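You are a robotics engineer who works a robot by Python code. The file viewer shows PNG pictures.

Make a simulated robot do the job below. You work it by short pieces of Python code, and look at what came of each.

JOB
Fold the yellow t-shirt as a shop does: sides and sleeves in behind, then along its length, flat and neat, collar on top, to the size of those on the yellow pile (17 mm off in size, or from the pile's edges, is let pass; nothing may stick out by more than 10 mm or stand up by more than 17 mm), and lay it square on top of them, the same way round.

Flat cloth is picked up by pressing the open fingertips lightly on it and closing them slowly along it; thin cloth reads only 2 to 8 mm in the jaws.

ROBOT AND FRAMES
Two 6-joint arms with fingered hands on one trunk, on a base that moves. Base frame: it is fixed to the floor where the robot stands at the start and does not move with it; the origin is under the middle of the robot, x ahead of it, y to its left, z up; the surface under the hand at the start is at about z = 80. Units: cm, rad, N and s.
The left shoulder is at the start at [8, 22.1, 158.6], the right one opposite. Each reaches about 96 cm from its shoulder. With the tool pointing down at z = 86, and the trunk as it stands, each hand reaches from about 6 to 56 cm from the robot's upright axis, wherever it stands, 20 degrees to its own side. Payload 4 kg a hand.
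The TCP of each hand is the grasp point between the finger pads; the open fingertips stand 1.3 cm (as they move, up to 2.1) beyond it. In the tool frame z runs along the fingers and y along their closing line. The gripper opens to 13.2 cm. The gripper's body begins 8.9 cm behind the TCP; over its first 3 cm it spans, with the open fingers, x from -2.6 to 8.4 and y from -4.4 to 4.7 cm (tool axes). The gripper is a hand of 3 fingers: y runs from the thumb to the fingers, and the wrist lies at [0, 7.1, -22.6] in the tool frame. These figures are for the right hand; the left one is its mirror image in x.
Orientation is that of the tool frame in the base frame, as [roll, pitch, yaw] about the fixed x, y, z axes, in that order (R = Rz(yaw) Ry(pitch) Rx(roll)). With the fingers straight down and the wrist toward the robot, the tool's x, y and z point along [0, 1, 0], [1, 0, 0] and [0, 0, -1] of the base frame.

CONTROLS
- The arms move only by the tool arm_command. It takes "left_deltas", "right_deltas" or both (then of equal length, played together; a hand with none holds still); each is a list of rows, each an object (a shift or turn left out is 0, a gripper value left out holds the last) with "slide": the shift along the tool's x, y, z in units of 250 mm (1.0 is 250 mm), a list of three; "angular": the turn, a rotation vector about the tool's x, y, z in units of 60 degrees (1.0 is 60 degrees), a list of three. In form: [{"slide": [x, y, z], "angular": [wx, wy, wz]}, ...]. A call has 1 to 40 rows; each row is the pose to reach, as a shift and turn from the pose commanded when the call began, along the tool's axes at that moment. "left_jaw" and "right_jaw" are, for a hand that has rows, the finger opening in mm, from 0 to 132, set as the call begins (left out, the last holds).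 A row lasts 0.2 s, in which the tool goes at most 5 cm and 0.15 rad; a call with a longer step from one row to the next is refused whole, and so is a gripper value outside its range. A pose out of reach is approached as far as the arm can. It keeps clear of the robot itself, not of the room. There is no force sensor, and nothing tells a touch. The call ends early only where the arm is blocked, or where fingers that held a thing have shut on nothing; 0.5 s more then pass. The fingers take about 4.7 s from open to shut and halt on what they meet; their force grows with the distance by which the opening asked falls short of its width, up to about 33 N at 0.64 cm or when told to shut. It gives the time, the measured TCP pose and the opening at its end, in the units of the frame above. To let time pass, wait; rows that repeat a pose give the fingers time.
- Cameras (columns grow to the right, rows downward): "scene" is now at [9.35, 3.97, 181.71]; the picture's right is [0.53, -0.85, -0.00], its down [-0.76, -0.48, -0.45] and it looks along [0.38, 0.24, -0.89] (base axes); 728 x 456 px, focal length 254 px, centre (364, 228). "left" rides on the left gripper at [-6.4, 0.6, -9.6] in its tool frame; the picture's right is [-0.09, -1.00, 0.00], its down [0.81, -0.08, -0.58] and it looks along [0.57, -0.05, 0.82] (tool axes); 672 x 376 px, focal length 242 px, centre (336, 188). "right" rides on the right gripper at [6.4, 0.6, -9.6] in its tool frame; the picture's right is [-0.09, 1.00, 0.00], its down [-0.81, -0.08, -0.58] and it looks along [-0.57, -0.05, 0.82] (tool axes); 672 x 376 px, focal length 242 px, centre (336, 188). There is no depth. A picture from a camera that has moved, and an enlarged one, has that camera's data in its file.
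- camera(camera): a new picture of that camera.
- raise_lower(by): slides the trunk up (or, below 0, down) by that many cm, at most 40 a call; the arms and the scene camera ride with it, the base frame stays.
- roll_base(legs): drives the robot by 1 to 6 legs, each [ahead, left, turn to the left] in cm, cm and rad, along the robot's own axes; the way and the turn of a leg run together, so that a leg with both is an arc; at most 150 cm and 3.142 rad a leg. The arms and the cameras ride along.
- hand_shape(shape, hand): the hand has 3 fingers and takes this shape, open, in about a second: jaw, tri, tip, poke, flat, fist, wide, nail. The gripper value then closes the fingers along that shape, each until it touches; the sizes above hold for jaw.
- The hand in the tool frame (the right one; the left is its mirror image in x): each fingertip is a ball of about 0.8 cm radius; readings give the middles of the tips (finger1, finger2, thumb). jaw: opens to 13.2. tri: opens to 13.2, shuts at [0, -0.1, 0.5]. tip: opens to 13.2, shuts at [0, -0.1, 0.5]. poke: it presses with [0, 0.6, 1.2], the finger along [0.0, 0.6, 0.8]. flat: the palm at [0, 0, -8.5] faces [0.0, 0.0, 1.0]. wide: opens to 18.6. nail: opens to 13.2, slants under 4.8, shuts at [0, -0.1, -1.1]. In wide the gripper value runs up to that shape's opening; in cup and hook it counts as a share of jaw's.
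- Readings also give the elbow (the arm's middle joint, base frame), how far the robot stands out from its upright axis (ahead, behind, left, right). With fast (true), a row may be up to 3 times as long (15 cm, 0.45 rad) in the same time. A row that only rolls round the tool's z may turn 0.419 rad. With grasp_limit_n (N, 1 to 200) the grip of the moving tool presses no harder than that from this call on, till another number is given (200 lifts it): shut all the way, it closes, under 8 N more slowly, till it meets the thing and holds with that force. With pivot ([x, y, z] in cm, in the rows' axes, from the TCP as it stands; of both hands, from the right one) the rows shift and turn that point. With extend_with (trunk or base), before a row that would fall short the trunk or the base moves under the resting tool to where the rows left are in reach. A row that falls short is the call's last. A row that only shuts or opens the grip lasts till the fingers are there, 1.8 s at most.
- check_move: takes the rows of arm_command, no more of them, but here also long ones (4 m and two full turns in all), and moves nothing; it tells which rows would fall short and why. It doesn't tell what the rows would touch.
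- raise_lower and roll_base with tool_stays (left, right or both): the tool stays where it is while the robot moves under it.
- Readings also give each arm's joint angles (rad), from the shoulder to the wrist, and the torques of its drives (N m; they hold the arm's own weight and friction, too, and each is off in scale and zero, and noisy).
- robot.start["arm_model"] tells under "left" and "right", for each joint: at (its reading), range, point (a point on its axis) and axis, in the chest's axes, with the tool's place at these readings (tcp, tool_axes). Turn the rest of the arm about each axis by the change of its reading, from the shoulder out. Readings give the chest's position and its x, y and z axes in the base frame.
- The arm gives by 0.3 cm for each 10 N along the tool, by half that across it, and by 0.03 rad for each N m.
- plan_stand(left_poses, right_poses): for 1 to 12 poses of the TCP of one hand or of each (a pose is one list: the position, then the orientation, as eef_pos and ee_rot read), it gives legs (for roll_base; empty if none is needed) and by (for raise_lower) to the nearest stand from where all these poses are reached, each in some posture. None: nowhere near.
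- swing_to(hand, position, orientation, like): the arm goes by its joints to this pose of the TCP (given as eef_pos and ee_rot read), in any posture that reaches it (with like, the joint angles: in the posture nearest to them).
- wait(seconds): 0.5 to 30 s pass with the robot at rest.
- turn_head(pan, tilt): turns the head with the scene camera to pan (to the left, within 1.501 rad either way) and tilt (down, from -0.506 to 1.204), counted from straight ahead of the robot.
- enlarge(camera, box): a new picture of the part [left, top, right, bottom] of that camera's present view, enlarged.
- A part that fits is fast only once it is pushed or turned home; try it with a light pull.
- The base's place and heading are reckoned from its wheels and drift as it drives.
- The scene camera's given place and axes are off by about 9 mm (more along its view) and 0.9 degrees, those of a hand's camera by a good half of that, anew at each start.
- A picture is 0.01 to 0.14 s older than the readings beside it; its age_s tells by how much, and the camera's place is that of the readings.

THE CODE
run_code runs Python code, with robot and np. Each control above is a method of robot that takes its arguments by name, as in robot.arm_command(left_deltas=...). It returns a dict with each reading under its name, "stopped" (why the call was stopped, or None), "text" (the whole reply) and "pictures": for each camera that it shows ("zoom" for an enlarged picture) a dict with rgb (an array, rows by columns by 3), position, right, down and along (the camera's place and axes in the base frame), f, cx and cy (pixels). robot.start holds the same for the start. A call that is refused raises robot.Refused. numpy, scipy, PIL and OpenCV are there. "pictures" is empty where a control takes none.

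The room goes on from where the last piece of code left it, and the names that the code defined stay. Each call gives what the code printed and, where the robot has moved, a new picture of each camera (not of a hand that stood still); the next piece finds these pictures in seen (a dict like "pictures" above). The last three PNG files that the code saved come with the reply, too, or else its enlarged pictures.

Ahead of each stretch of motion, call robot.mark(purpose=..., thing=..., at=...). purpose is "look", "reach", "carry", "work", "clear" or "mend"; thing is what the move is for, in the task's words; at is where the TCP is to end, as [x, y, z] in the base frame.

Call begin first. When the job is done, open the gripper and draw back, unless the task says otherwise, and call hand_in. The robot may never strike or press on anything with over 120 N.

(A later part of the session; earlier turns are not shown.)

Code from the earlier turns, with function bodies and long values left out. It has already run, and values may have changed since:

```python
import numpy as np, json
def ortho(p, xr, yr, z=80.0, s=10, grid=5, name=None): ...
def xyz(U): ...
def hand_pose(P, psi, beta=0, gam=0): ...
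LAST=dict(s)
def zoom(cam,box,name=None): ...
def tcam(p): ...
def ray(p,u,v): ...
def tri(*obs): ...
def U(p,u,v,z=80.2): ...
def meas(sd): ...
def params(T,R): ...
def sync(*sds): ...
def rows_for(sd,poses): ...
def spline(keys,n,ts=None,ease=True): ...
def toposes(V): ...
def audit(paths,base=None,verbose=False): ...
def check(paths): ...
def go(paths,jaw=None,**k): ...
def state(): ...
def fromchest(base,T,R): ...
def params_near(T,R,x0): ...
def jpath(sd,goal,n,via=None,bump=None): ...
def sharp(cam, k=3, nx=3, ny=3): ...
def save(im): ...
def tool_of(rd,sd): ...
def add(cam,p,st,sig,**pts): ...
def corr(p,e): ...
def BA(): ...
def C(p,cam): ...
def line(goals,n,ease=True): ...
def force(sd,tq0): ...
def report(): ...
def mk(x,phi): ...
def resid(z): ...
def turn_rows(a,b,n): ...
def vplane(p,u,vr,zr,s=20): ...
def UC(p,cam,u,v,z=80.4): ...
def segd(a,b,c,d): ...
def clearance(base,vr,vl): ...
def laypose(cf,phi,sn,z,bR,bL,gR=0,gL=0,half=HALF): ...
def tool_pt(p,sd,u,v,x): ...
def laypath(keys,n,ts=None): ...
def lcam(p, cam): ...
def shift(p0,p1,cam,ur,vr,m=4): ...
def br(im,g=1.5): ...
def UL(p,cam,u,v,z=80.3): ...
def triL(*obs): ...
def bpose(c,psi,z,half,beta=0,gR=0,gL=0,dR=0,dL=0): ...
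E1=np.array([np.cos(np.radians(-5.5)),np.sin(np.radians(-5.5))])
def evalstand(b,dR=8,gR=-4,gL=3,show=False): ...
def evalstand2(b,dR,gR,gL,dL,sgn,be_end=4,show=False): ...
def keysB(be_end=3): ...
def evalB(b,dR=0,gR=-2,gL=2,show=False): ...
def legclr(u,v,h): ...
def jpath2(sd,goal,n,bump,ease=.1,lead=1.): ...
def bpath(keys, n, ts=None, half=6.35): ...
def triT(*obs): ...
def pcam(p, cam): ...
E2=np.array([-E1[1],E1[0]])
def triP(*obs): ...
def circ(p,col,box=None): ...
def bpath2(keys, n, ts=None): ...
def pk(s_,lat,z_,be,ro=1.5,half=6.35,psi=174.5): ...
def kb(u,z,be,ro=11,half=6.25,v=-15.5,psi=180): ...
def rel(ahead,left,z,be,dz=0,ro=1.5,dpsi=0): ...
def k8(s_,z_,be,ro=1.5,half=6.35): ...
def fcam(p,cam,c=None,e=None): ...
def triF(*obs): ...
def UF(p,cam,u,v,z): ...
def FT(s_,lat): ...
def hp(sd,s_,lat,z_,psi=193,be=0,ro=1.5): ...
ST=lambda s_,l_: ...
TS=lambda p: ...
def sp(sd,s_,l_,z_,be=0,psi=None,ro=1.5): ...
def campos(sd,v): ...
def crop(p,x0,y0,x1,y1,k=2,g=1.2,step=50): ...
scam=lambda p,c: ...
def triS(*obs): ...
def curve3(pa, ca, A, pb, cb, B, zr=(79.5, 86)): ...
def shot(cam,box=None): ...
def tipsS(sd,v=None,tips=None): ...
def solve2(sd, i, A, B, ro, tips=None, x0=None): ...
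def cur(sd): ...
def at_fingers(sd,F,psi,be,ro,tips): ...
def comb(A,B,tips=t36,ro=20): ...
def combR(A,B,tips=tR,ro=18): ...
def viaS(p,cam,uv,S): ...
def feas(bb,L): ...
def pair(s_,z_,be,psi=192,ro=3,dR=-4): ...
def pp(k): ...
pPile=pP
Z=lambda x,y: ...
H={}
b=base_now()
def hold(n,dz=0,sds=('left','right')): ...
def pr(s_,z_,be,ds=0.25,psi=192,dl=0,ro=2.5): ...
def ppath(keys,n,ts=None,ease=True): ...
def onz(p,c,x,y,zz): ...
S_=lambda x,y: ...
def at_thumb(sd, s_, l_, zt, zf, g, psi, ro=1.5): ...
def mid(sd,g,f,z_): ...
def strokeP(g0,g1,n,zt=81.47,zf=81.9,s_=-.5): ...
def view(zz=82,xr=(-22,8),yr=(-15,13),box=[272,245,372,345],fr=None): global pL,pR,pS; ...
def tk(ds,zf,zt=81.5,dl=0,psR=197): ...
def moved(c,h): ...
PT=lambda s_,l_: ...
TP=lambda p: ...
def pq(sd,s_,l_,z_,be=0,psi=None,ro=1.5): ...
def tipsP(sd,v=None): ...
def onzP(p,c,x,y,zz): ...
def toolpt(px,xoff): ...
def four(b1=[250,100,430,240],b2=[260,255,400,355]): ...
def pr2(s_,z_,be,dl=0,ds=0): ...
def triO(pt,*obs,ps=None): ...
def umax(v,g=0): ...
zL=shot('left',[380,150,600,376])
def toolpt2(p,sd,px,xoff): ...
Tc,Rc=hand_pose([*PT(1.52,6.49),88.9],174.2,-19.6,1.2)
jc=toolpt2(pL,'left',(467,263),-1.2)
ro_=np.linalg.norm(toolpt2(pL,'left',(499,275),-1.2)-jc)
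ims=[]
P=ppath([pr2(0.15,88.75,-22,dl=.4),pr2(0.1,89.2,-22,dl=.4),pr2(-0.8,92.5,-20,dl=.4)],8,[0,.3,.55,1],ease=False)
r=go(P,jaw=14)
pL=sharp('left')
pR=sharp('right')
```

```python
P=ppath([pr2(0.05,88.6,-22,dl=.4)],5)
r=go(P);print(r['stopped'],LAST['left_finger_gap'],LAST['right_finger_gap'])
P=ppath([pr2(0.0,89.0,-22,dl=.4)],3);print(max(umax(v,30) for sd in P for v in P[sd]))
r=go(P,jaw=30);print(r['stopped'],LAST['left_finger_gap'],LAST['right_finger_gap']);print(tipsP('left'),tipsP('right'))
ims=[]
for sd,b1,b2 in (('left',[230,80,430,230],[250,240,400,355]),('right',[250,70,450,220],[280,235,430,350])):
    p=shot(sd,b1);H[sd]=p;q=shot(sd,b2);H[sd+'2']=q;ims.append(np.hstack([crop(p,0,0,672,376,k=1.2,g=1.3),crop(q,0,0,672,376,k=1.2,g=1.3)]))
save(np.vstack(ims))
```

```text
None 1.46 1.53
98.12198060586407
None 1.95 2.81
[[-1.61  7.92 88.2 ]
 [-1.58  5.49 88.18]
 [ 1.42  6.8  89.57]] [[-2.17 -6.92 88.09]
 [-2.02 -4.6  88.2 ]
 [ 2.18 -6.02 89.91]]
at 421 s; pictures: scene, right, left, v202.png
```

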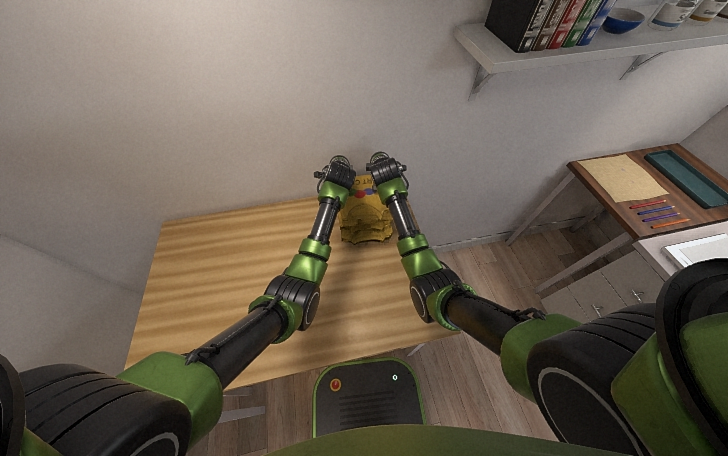

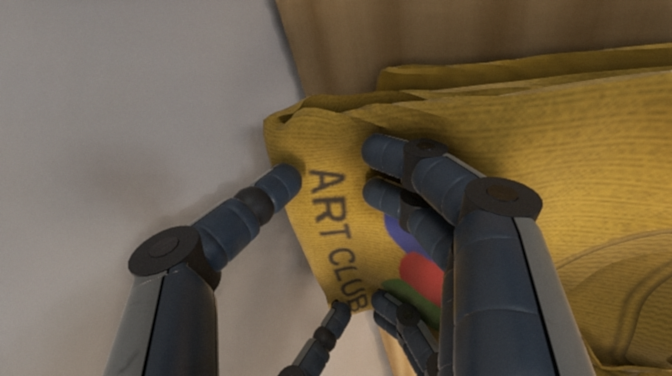

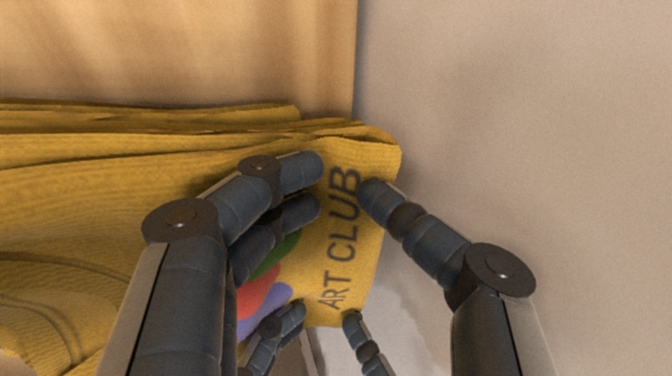

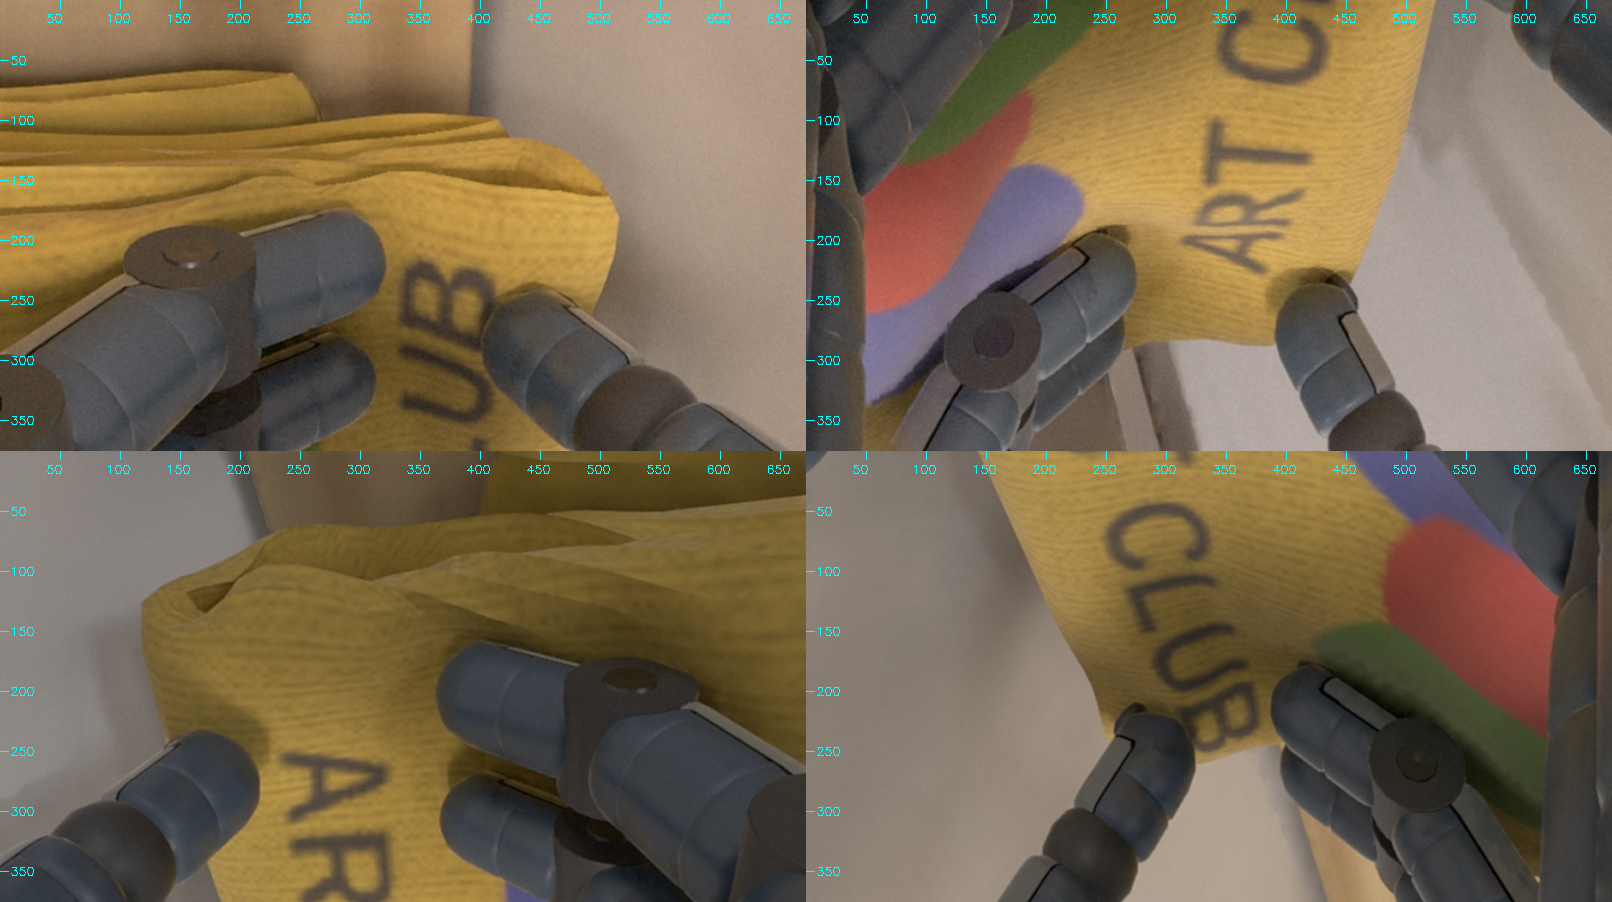

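```python
hL=pq('left',-5,12.6,90.5,-4,174.5,12);hR=pq('right',-5,-12.2,90.5,-4,170.5,12)
P={}
for sd,g,sg in (('left',hL,1),('right',hR,-1)):
    c=cur(sd);k1=c.copy();k1[2]=92.2;k1[:2]+=-.2*E1+sg*.6*E2
    k2=c+.6*(g-c);k2[2]=93.0
    P[sd]=spline([c,k1,k2,g],11,[0,.3,.65,1])
audit(P);print(max(umax(v,30) for sd in P for v in P[sd]),feas(b,list(zip(P['left'],P['right']))[::3]));r=check(P);assert 'every row' in r['text']
robot.mark(purpose='mend',thing='yellow pile',at=[float(x) for x in xyz([*PT(-8,0.4),85.5])])
r=go(P);print(r['stopped']);print(tipsP('left'),tipsP('right'))
view(zz=87.8,xr=(-26,8),yr=(-14,14),box=[325,165,415,255],fr=pcam)
pL=sharp('left');pR=sharp('right')
save(np.vstack([crop(pL,200,150,1700,850,k=1,g=1.25,step=100),crop(pR,450,100,1950,800,k=1,g=1.3,step=100)]))
```

```text
left n 11 step 2.02 cm 0.116 rad min marg 0.13 at 10 over 0.0 dq 0.15 end [-0.19  0.51  1.42  0.02 -1.15 -2.87]
right n 11 step 2.14 cm 0.116 rad min marg -0.01 at 10 over 0.0 dq 0.13 end [-0.    0.49  1.46  0.13 -1.17 -3.02]
98.08191016461126 ['13|R0.21,0.0|L0.39,0.0', '14|R0.17,0.0|L0.33,0.0', '24|R0.03,0.0|L0.17,0.0', '29|R-0.01,0.0|L0.14,0.0']
every row is in reach
left fingertips at the last pose, as now bent (base frame): [[87.5, 16.8, 90.0], [87.8, 14.5, 90.5], [90.9, 16.2, 90.6]]
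right fingertips at the last pose, as now bent (base frame): [[91.0, -9.9, 90.0], [90.7, -7.6, 90.5], [95.4, -8.4, 90.7]]
None
[[-7.28 13.79 89.96]
 [-7.28 11.38 90.42]
 [-2.58 12.61 90.63]] [[ -7.39 -13.32  89.83]
 [ -7.35 -10.88  90.31]
 [ -2.63 -12.37  90.6 ]]
at 424 s; pictures: scene, right, left, v203.png, v204.png
```

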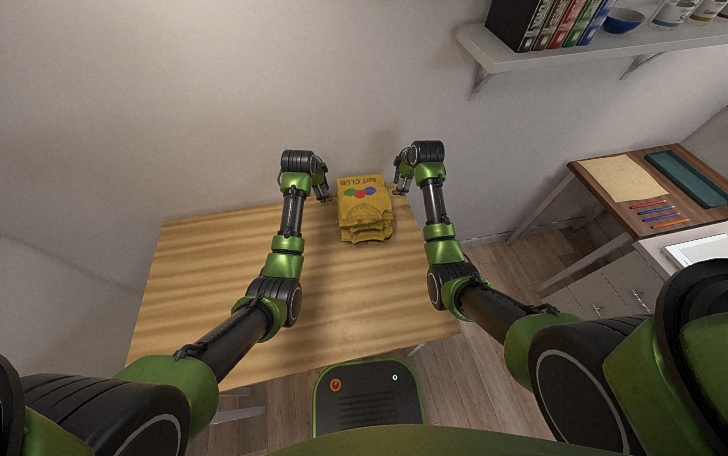

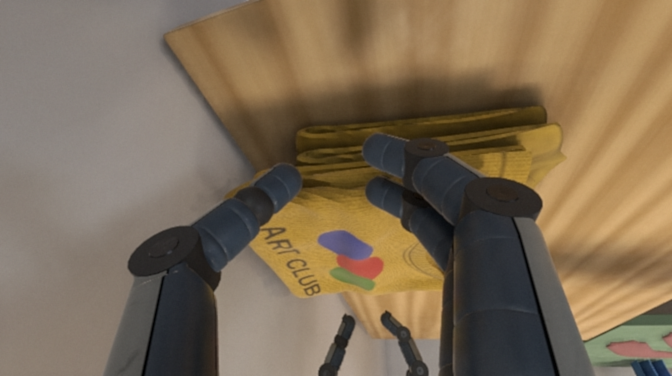

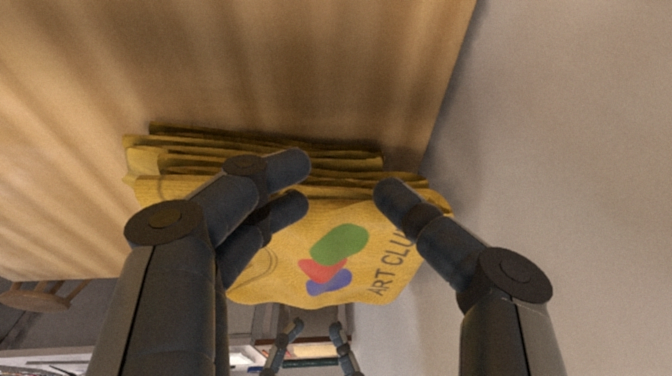

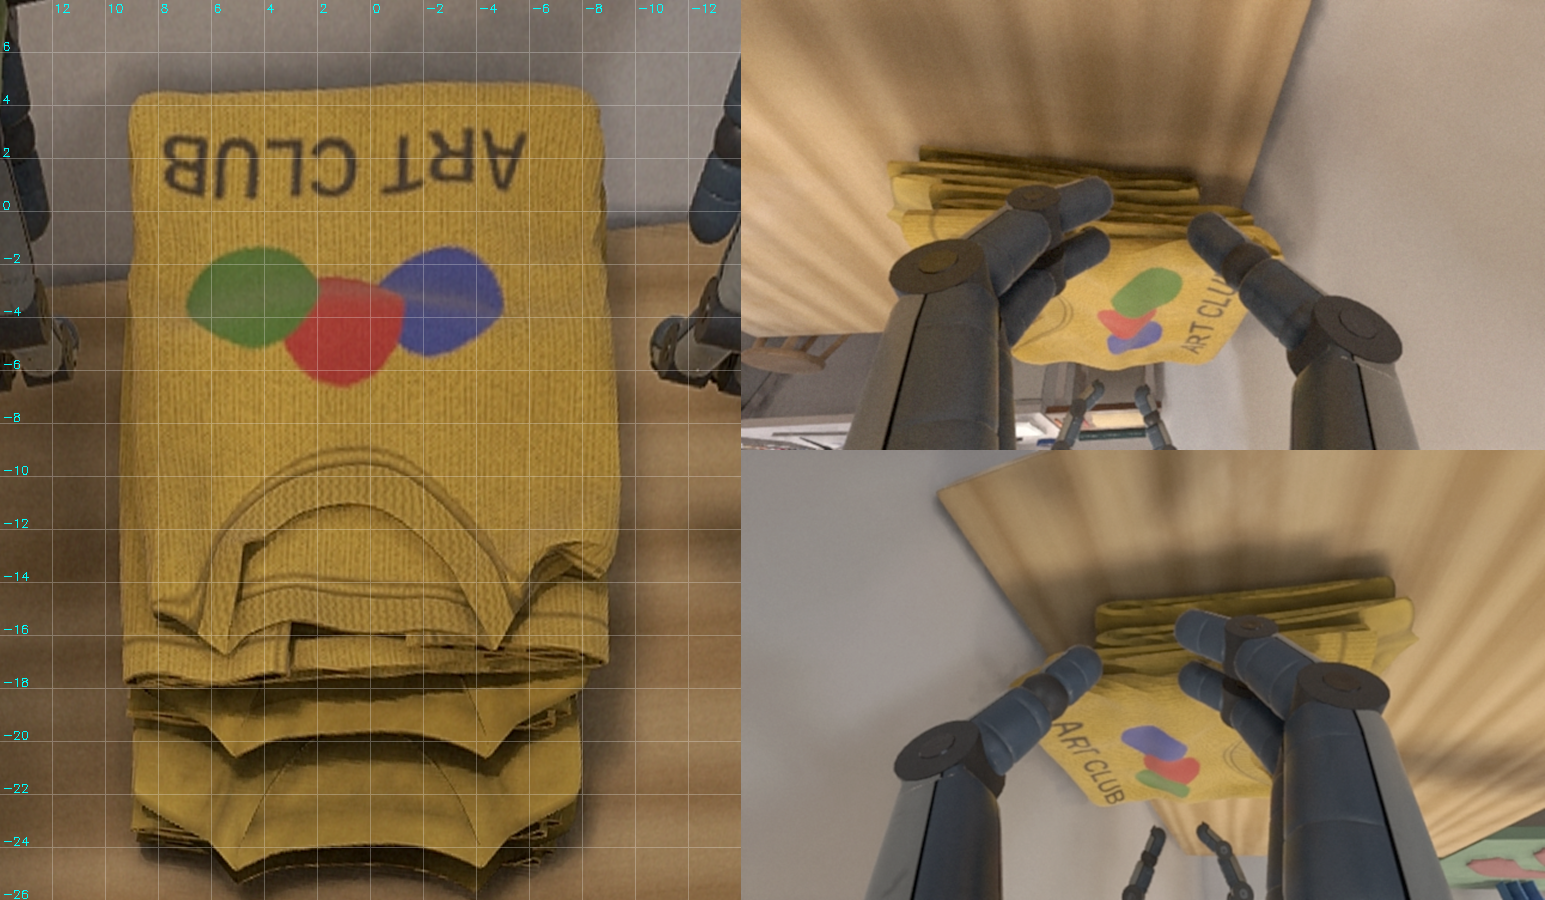

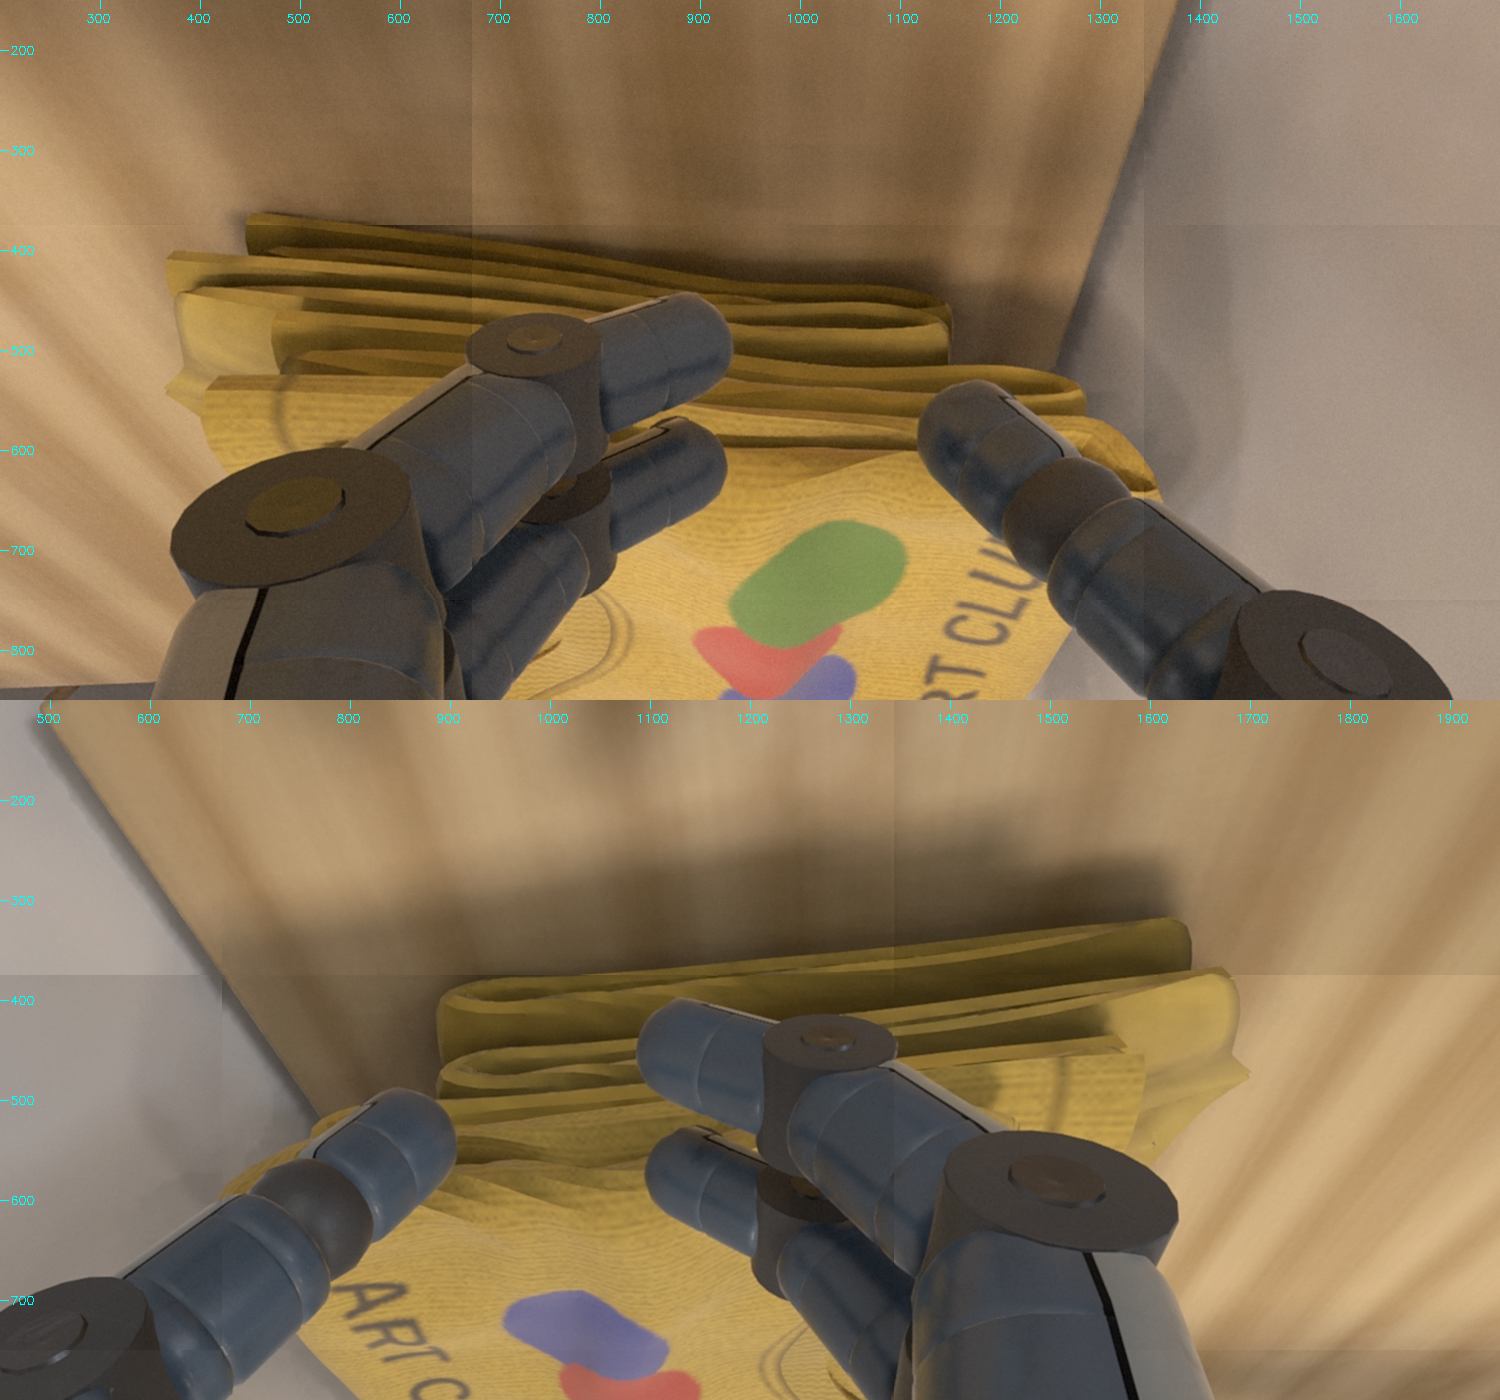

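```python
def onl(p,c,x,y,l):
    o,d=ray(pcam(p,c),x,y);return (o+d*(l-o[1])/d[1]).round(2)
for nm,x,y in (('my fold',1360,640),('my fold low',1310,570),('my hem',405,530),('top far',1285,540),('top hem',472,468),('top shoulder',480,505),('2nd far',1150,478),('2nd hem',366,405),('2nd shoulder',375,440),('1st far',1150,455),('1st hem',448,368),('top side low',1000,512),('top side up',1000,555),('my low side',1000,572),('my up side',1000,600),('2nd low',1000,452),('2nd up',1000,478)):
    print(nm,onl(pL,'left',x,y,9.15))
print('my foldL',triO((4.4,8.8,87.8),(pL,'left',1360,640)),'foldR',triO((4.7,-8.2,87.8),(pR,'right',668,600)))
print('hemL',triO((-17.9,9.2,87.8),(pL,'left',405,530)),'hemR',triO((-17.0,-8.95,87.8),(pR,'right',1593,455)))
print('top hemL',triO((-19.0,9.15,87.8),(pL,'left',472,468)))
print('2nd tipR',triO((-24.8,-4.3,87.8),(pR,'right',1700,476)),'2nd tipL',triO((-24.8,5.1,87.8),(pL,'left',364,540)))
print('red near',triO((-6.6,1.0,87.8),(pL,'left',897,785),(pR,'right',1150,765)))
print('neck',triO((-9.0,0.5,87.8),(pL,'left',833,785),(pR,'right',1213,765)))
for nm,x,y in (('top side low',1000,475),('top side up',1000,500),('my low',1000,525),('my up',1000,565),('top hem',1577,447),('2nd far',890,480),('2nd shoulder',1685,375)):
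    print('R',nm,onl(pR,'right',x,y,-8.3))
```

```text
my fold [ 3.35  9.15 88.8 ]
my fold low [ 2.89  9.15 86.67]
my hem [-17.69   9.15  86.55]
top far [ 2.58  9.15 85.64]
top hem [-17.25   9.15  84.42]
top shoulder [-16.54   9.15  85.67]
2nd far [-0.55  9.15 83.46]
2nd hem [-20.7    9.15  82.21]
2nd shoulder [-19.8    9.15  83.57]
1st far [-0.37  9.15 82.45]
1st hem [-19.6    9.15  80.36]
top side low [-4.69  9.15 85.09]
top side up [-4.75  9.15 86.58]
my low side [-4.77  9.15 87.13]
my up side [-4.8   9.15 87.97]
2nd low [-4.6   9.15 82.69]
2nd up [-4.64  9.15 83.78]
my foldL (array([ 3.67,  8.77, 88.51]), 0.02) foldR (array([ 4.38, -8.17, 87.77]), 0.25)
hemL (array([-17.37,   9.33,  86.86]), 0.12) hemR (array([-16.44,  -9.3 ,  86.77]), 0.18)
top hemL (array([-17.02,   9.33,  84.69]), 0.05)
2nd tipR (array([-22.24,  -5.04,  83.16]), 0.09) 2nd tipL (array([-22.21,   5.09,  83.14]), 0.06)
red near (array([-7.17,  0.85, 88.13]), 0.37)
neck (array([-9.16,  0.49, 88.07]), 0.15)
R top side low [-4.07 -8.3  84.16]
R top side up [-4.13 -8.3  85.15]
R my low [-4.18 -8.3  86.07]
R my up [-4.26 -8.3  87.41]
R top hem [-17.35  -8.3   85.15]
R 2nd far [-1.01 -8.3  83.92]
R 2nd shoulder [-20.64  -8.3   82.93]
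at 424 s; pictures: none, as the robot has not moved
```

```python
def at_inner(sd,s_,l_,z_,be=0,psi=None,ro=12,g=30):
    psi=psi if psi is not None else (177 if sd=='left' else 166.5)
    tip=np.array([1.2 if sd=='left' else -1.2,g/20+.8,.5])
    v=pq(sd,s_,l_,z_,be,psi,ro);T,R=hand_pose(v[:3],*v[3:]);v[:3]+=np.r_[PT(s_,l_),z_]-(T+R@tip);return v
def sq(s_,dl,z_=85.4): return (at_inner('left',s_,10.05+dl,z_),at_inner('right',s_,-9.35-dl,z_))
K=[sq(-7.3,1.3,87.3),sq(-7.3,1.0,85.5),sq(-7.3,0.3),sq(-7.3,-.55)]
print(tipsP('left',K[-1][0]),tipsP('right',K[-1][1]))
P=ppath(K,10,[0,.3,.55,.75,1]);audit(P);print(max(umax(v,30) for sd in P for v in P[sd]));r=check(P);assert 'every row' in r['text']
r=go(P);print(r['stopped']);print(tipsP('left'),tipsP('right'))
for sd in ('left','right'):
    m=params(*meas(sd));print(sd,'cmd',TP(cur(sd)).round(2),cur(sd)[2:].round(1),'meas',TP(m).round(2),m[2:].round(1),LAST[sd+'_joint torques'],LAST[sd+'_finger_gap'])
view(zz=87.8,xr=(-26,8),yr=(-14,14),box=[325,165,415,255],fr=pcam)
```

```text
[[-7.44 11.89 84.89]
 [-7.32  9.49 85.36]
 [-2.67 10.92 85.24]] [[ -7.63 -11.2   84.81]
 [ -7.39  -8.77  85.3 ]
 [ -2.77 -10.59  85.24]]
left n 10 step 1.29 cm 0.029 rad min marg 0.14 at 0 over 0.0 dq 0.04 end [-0.22  0.54  1.24 -0.02 -1.06 -2.78]
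right n 10 step 1.29 cm 0.035 rad min marg 0.00 at 0 over 0.0 dq 0.04 end [-0.04  0.5   1.31  0.05 -1.09 -2.9 ]
96.24506120134417
every row is in reach
left fingertips at the last pose, as now bent (base frame): [[87.1, 14.8, 84.7], [87.6, 12.5, 85.2], [92.0, 14.6, 85.0]]
right fingertips at the last pose, as now bent (base frame): [[90.3, -7.9, 84.7], [90.2, -5.5, 85.2], [95.0, -6.7, 85.1]]
None
[[-7.38 12.23 84.74]
 [-7.26  9.82 85.19]
 [-2.6  11.25 85.07]] [[ -7.66 -11.49  84.59]
 [ -7.31  -9.11  85.14]
 [ -2.82 -10.86  85.02]]
left cmd [-5.   10.76] [  85.1 -183.     0.    12. ] meas [-4.94 11.1 ] [ 84.9 176.9   0.2  11.4] [-5.84, 19.17, -0.25, 6.75, 2.09, 1.5, 1.14] 2.99
right cmd [ -5.13 -10.28] [  85.1 -193.5   -0.   -12. ] meas [ -5.18 -10.56] [ 84.9 166.8  -0.1 -12. ] [-6.17, 24.28, -0.14, 5.28, 1.61, 0.54, 1.12] 2.83
at 427 s; pictures: scene, right, left, v205.png
```

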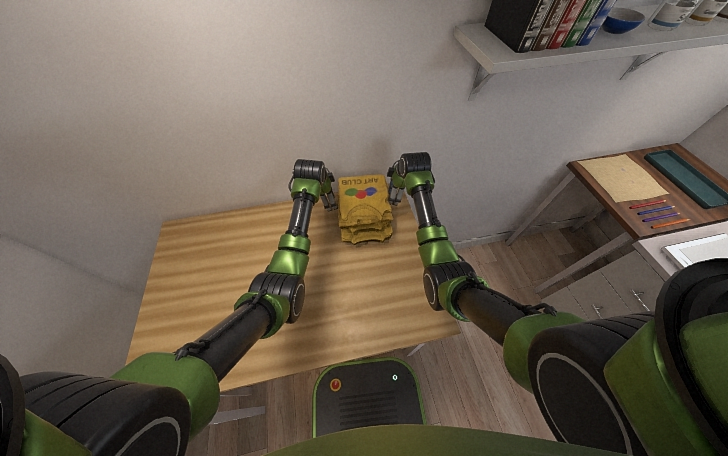

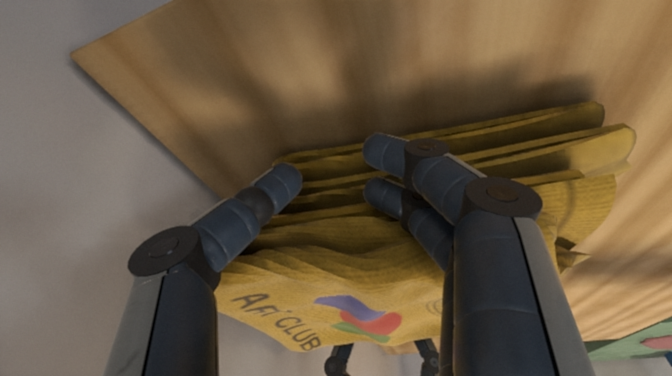

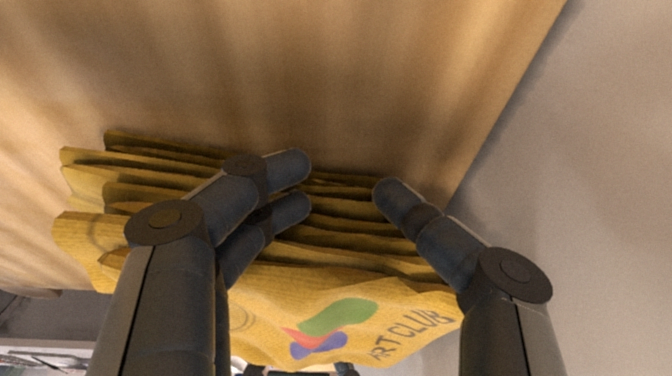

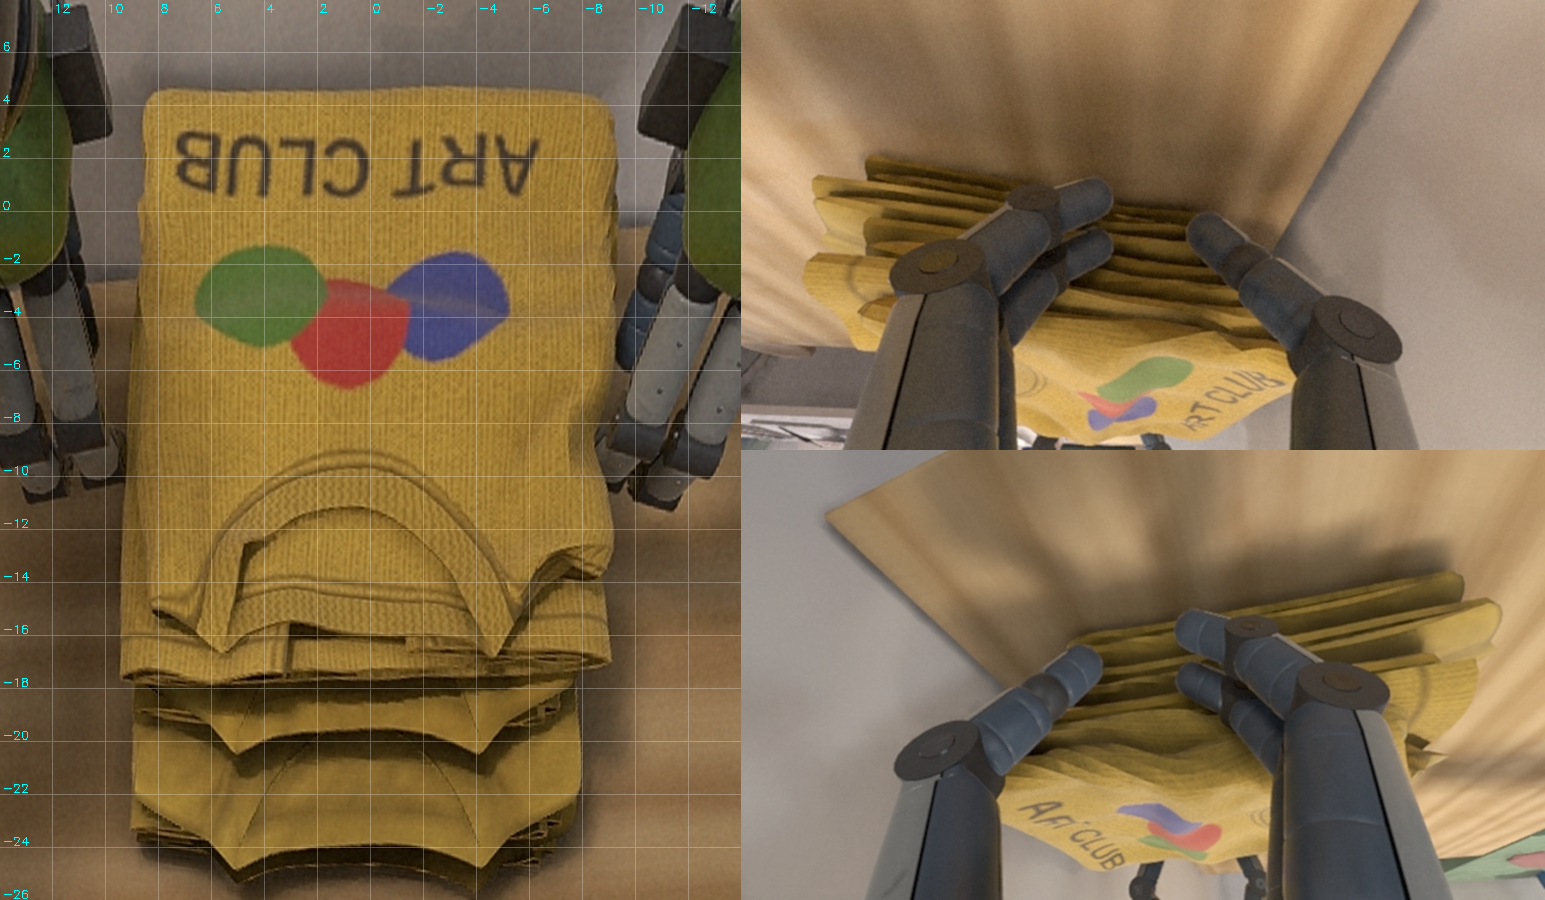

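```python
P=ppath([sq(-7.5,-.42,85.45),sq(-10.45,-.42,85.45)],7,[0,.25,1]);audit(P);r=check(P);assert 'every row' in r['text']
r=go(P);print(r['stopped']);print(tipsP('left'),tipsP('right'))
view(zz=87.8,xr=(-28,6),yr=(-14,14),box=[325,165,415,255],fr=pcam)
pL=sharp('left');pR=sharp('right')
save(np.vstack([crop(pL,100,250,1700,950,k=1,g=1.35,step=100),crop(pR,416,200,2016,900,k=1,g=1.35,step=100)]))
```

```text
left n 7 step 0.89 cm 0.000 rad min marg 0.22 at 2 over 0.0 dq 0.04 end [-0.23  0.45  1.39 -0.03 -1.11 -2.77]
right n 7 step 0.89 cm 0.000 rad min marg 0.10 at 2 over 0.0 dq 0.04 end [-0.04  0.41  1.45  0.05 -1.14 -2.9 ]
every row is in reach
left fingertips at the last pose, as now bent (base frame): [[84.0, 14.5, 84.7], [84.5, 12.2, 85.2], [88.8, 14.3, 85.1]]
right fingertips at the last pose, as now bent (base frame): [[87.3, -8.5, 84.7], [87.2, -6.1, 85.3], [91.9, -7.3, 85.2]]
None
[[-10.58  12.06  84.79]
 [-10.45   9.65  85.24]
 [ -5.8   11.09  85.12]] [[-10.71 -11.32  84.68]
 [-10.53  -8.95  85.34]
 [ -5.86 -10.7   85.11]]
at 429 s; pictures: scene, right, left, v206.png, v207.png
```

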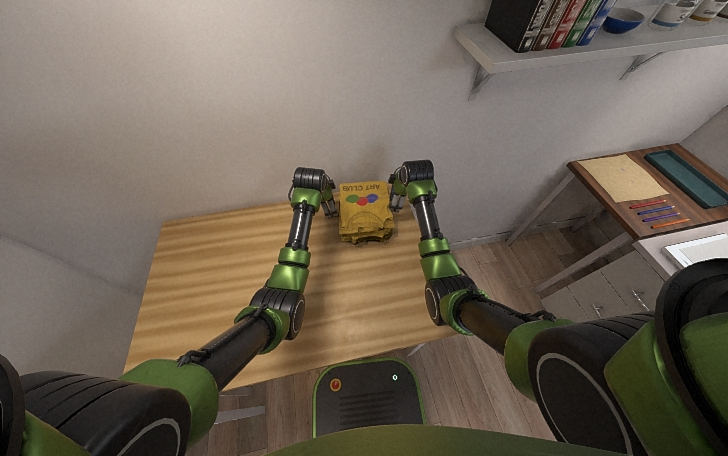

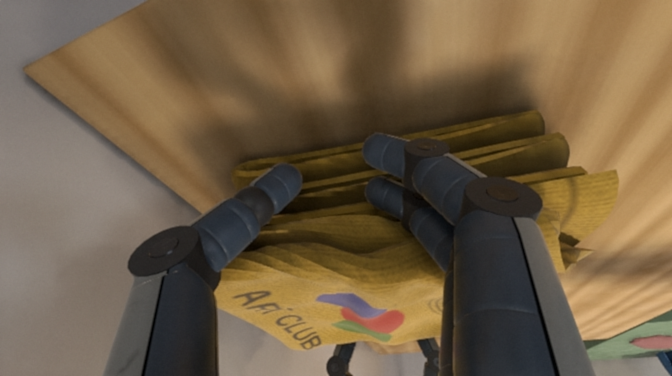

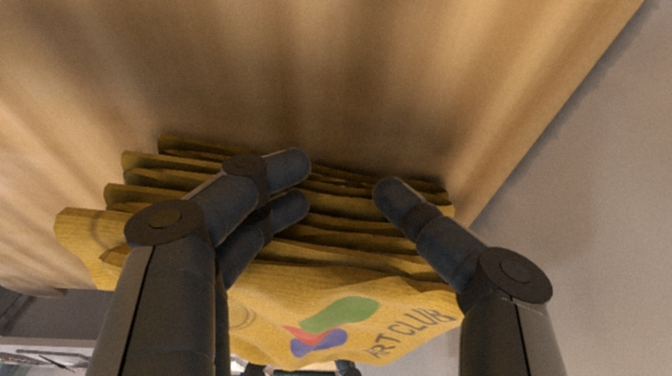

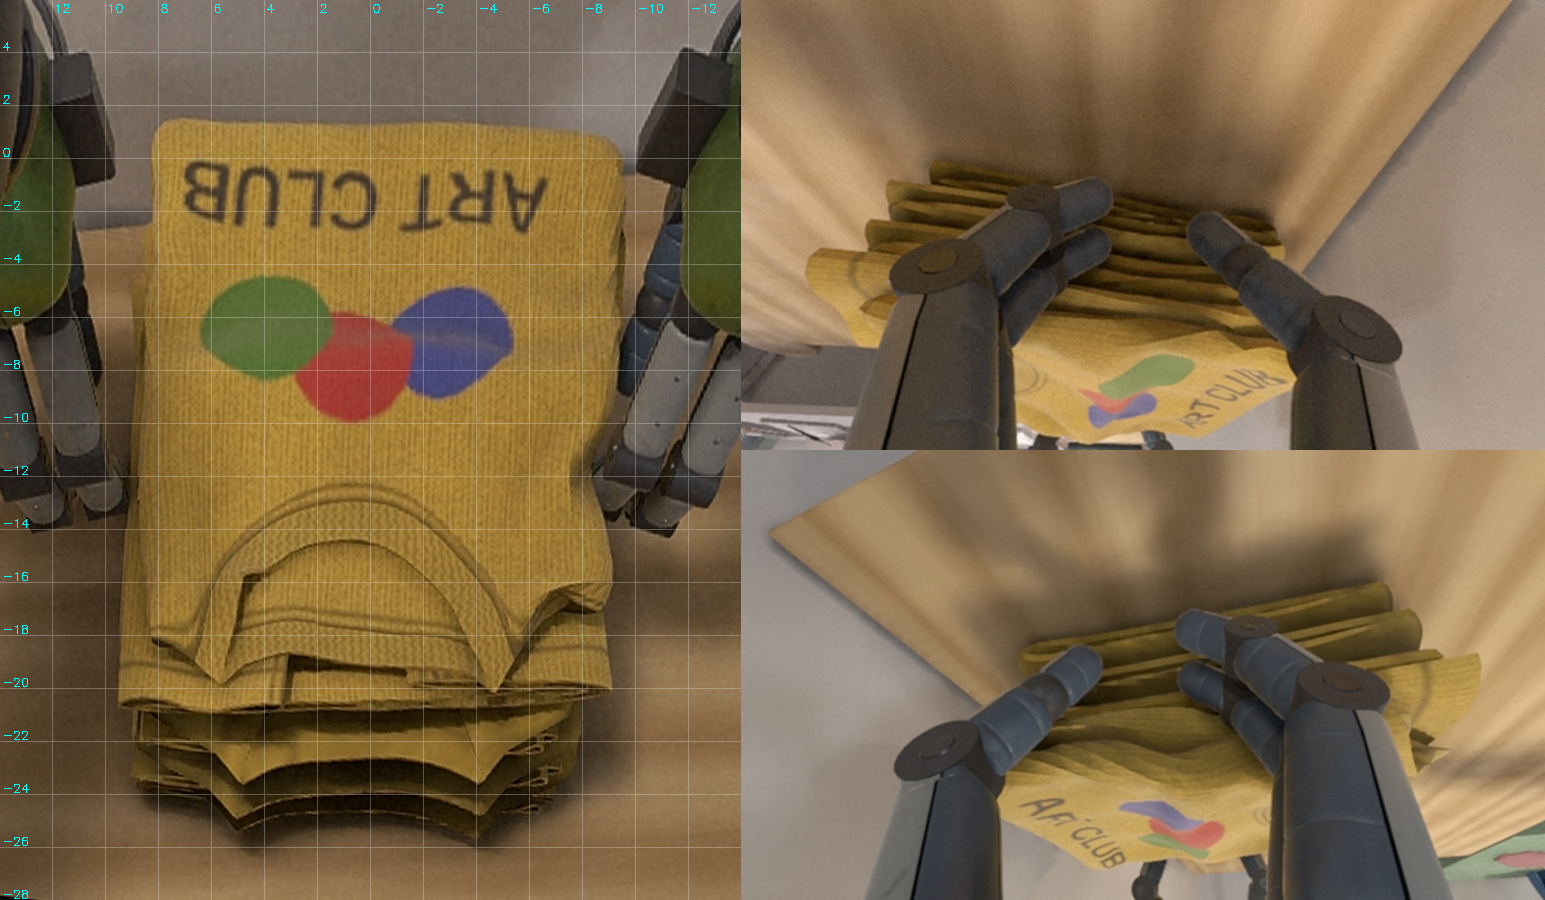

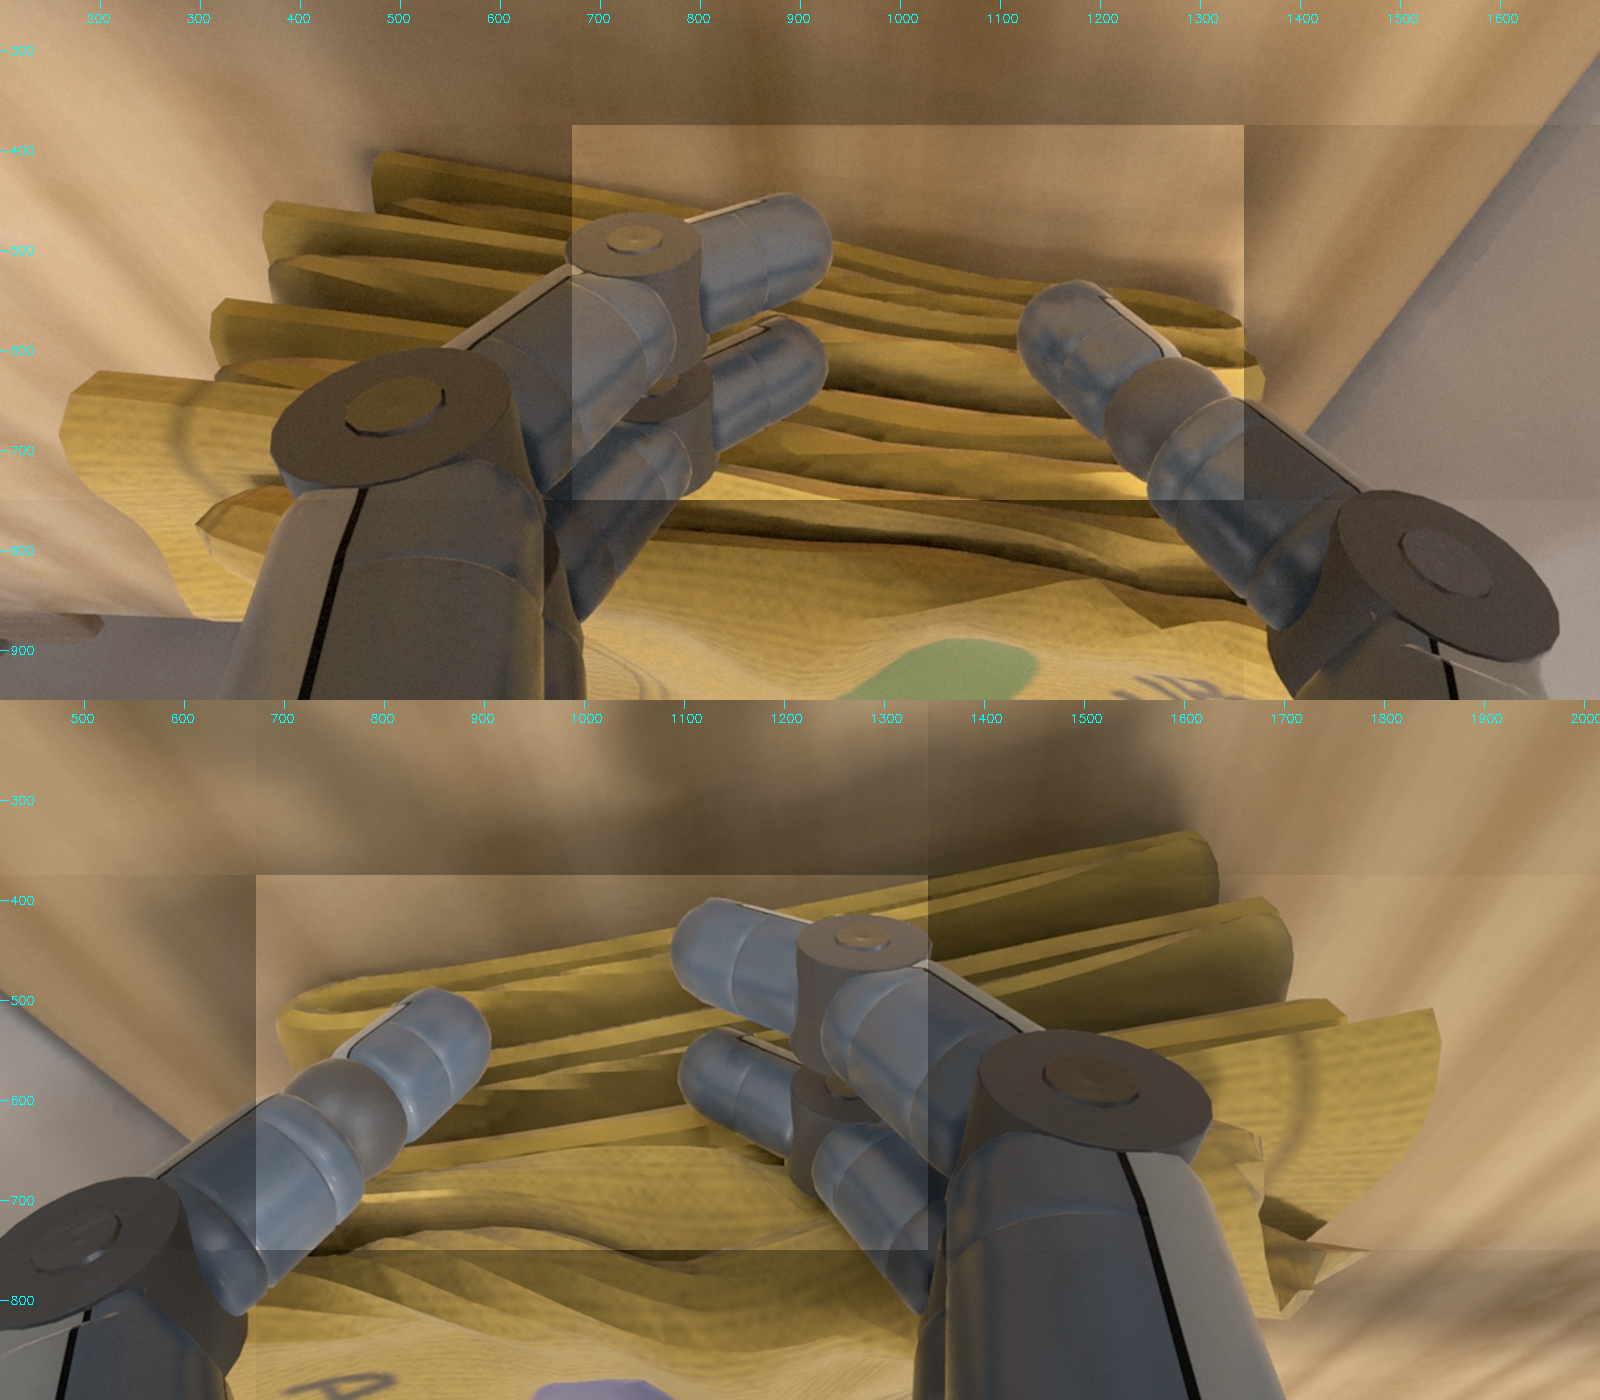

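```python
pS=shot('scene',[335,205,400,250])
a=ortho(pcam(pS,'scene'),(-26,-14),(-12,12),z=85.3,s=40,grid=1);a0=ortho(pcam(pPile,'scene'),(-26,-14),(-12,12),z=85.3,s=40,grid=1)
save(br(np.vstack([a0,a]),1.3))
```

```text
at 429 s; pictures: v208.png
```

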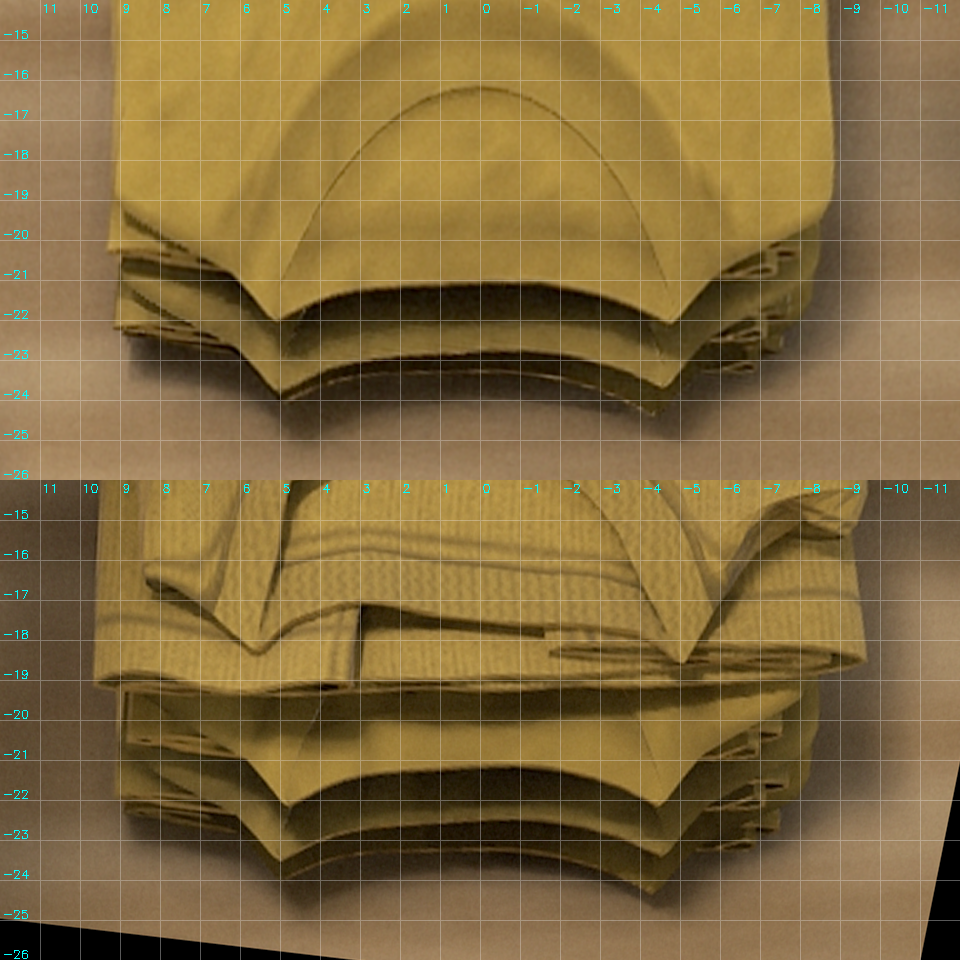

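```python
def at_f(sd,s_,l_,z_,be,psi,ro,g=10):
    # middle of the two finger tips at (s,l,z), pile axes
    tip=np.array([0,g/20+.8,.52]);v=pq(sd,s_,l_,z_,be,psi,ro);T,R=hand_pose(v[:3],*v[3:]);v[:3]+=np.r_[PT(s_,l_),z_]-(T+R@tip);return v
for lp,rL,rR,bR in ((-3.5,8,5,-22),(-3,8,6,-25),(-2.5,10,5,-25),(-2,6,4,-25)):
    pin=at_f('left',-2.3,lp,87.75,-10,174.5,rL);st0=at_f('right',-12.5,-6.6,88.15,bR,172,rR);st1=at_f('right',-20.3,-7.3,88.1,bR,172,rR)
    print(lp,rL,rR,bR,feas(b,[(pin,st0),(pin,st1)]),umax(pin,10))
```

```text
-3.5 8 5 -22 ['12|R0.13,0.0|L0.49,0.0', '16|R0.15,0.0|L0.49,0.0'] 97.05970954350752
-3 8 6 -25 ['12|R0.14,0.0|L0.48,0.0', '17|R0.16,0.0|L0.48,0.0'] 97.10763241976764
-2.5 10 5 -25 ['13|R0.15,0.0|L0.46,0.0', '17|R0.17,0.0|L0.46,0.0'] 97.18680197880659
-2 6 4 -25 ['12|R0.16,0.0|L0.47,0.0', '16|R0.18,0.0|L0.47,0.0'] 97.17317667378069
at 429 s; pictures: none, as the robot has not moved
```

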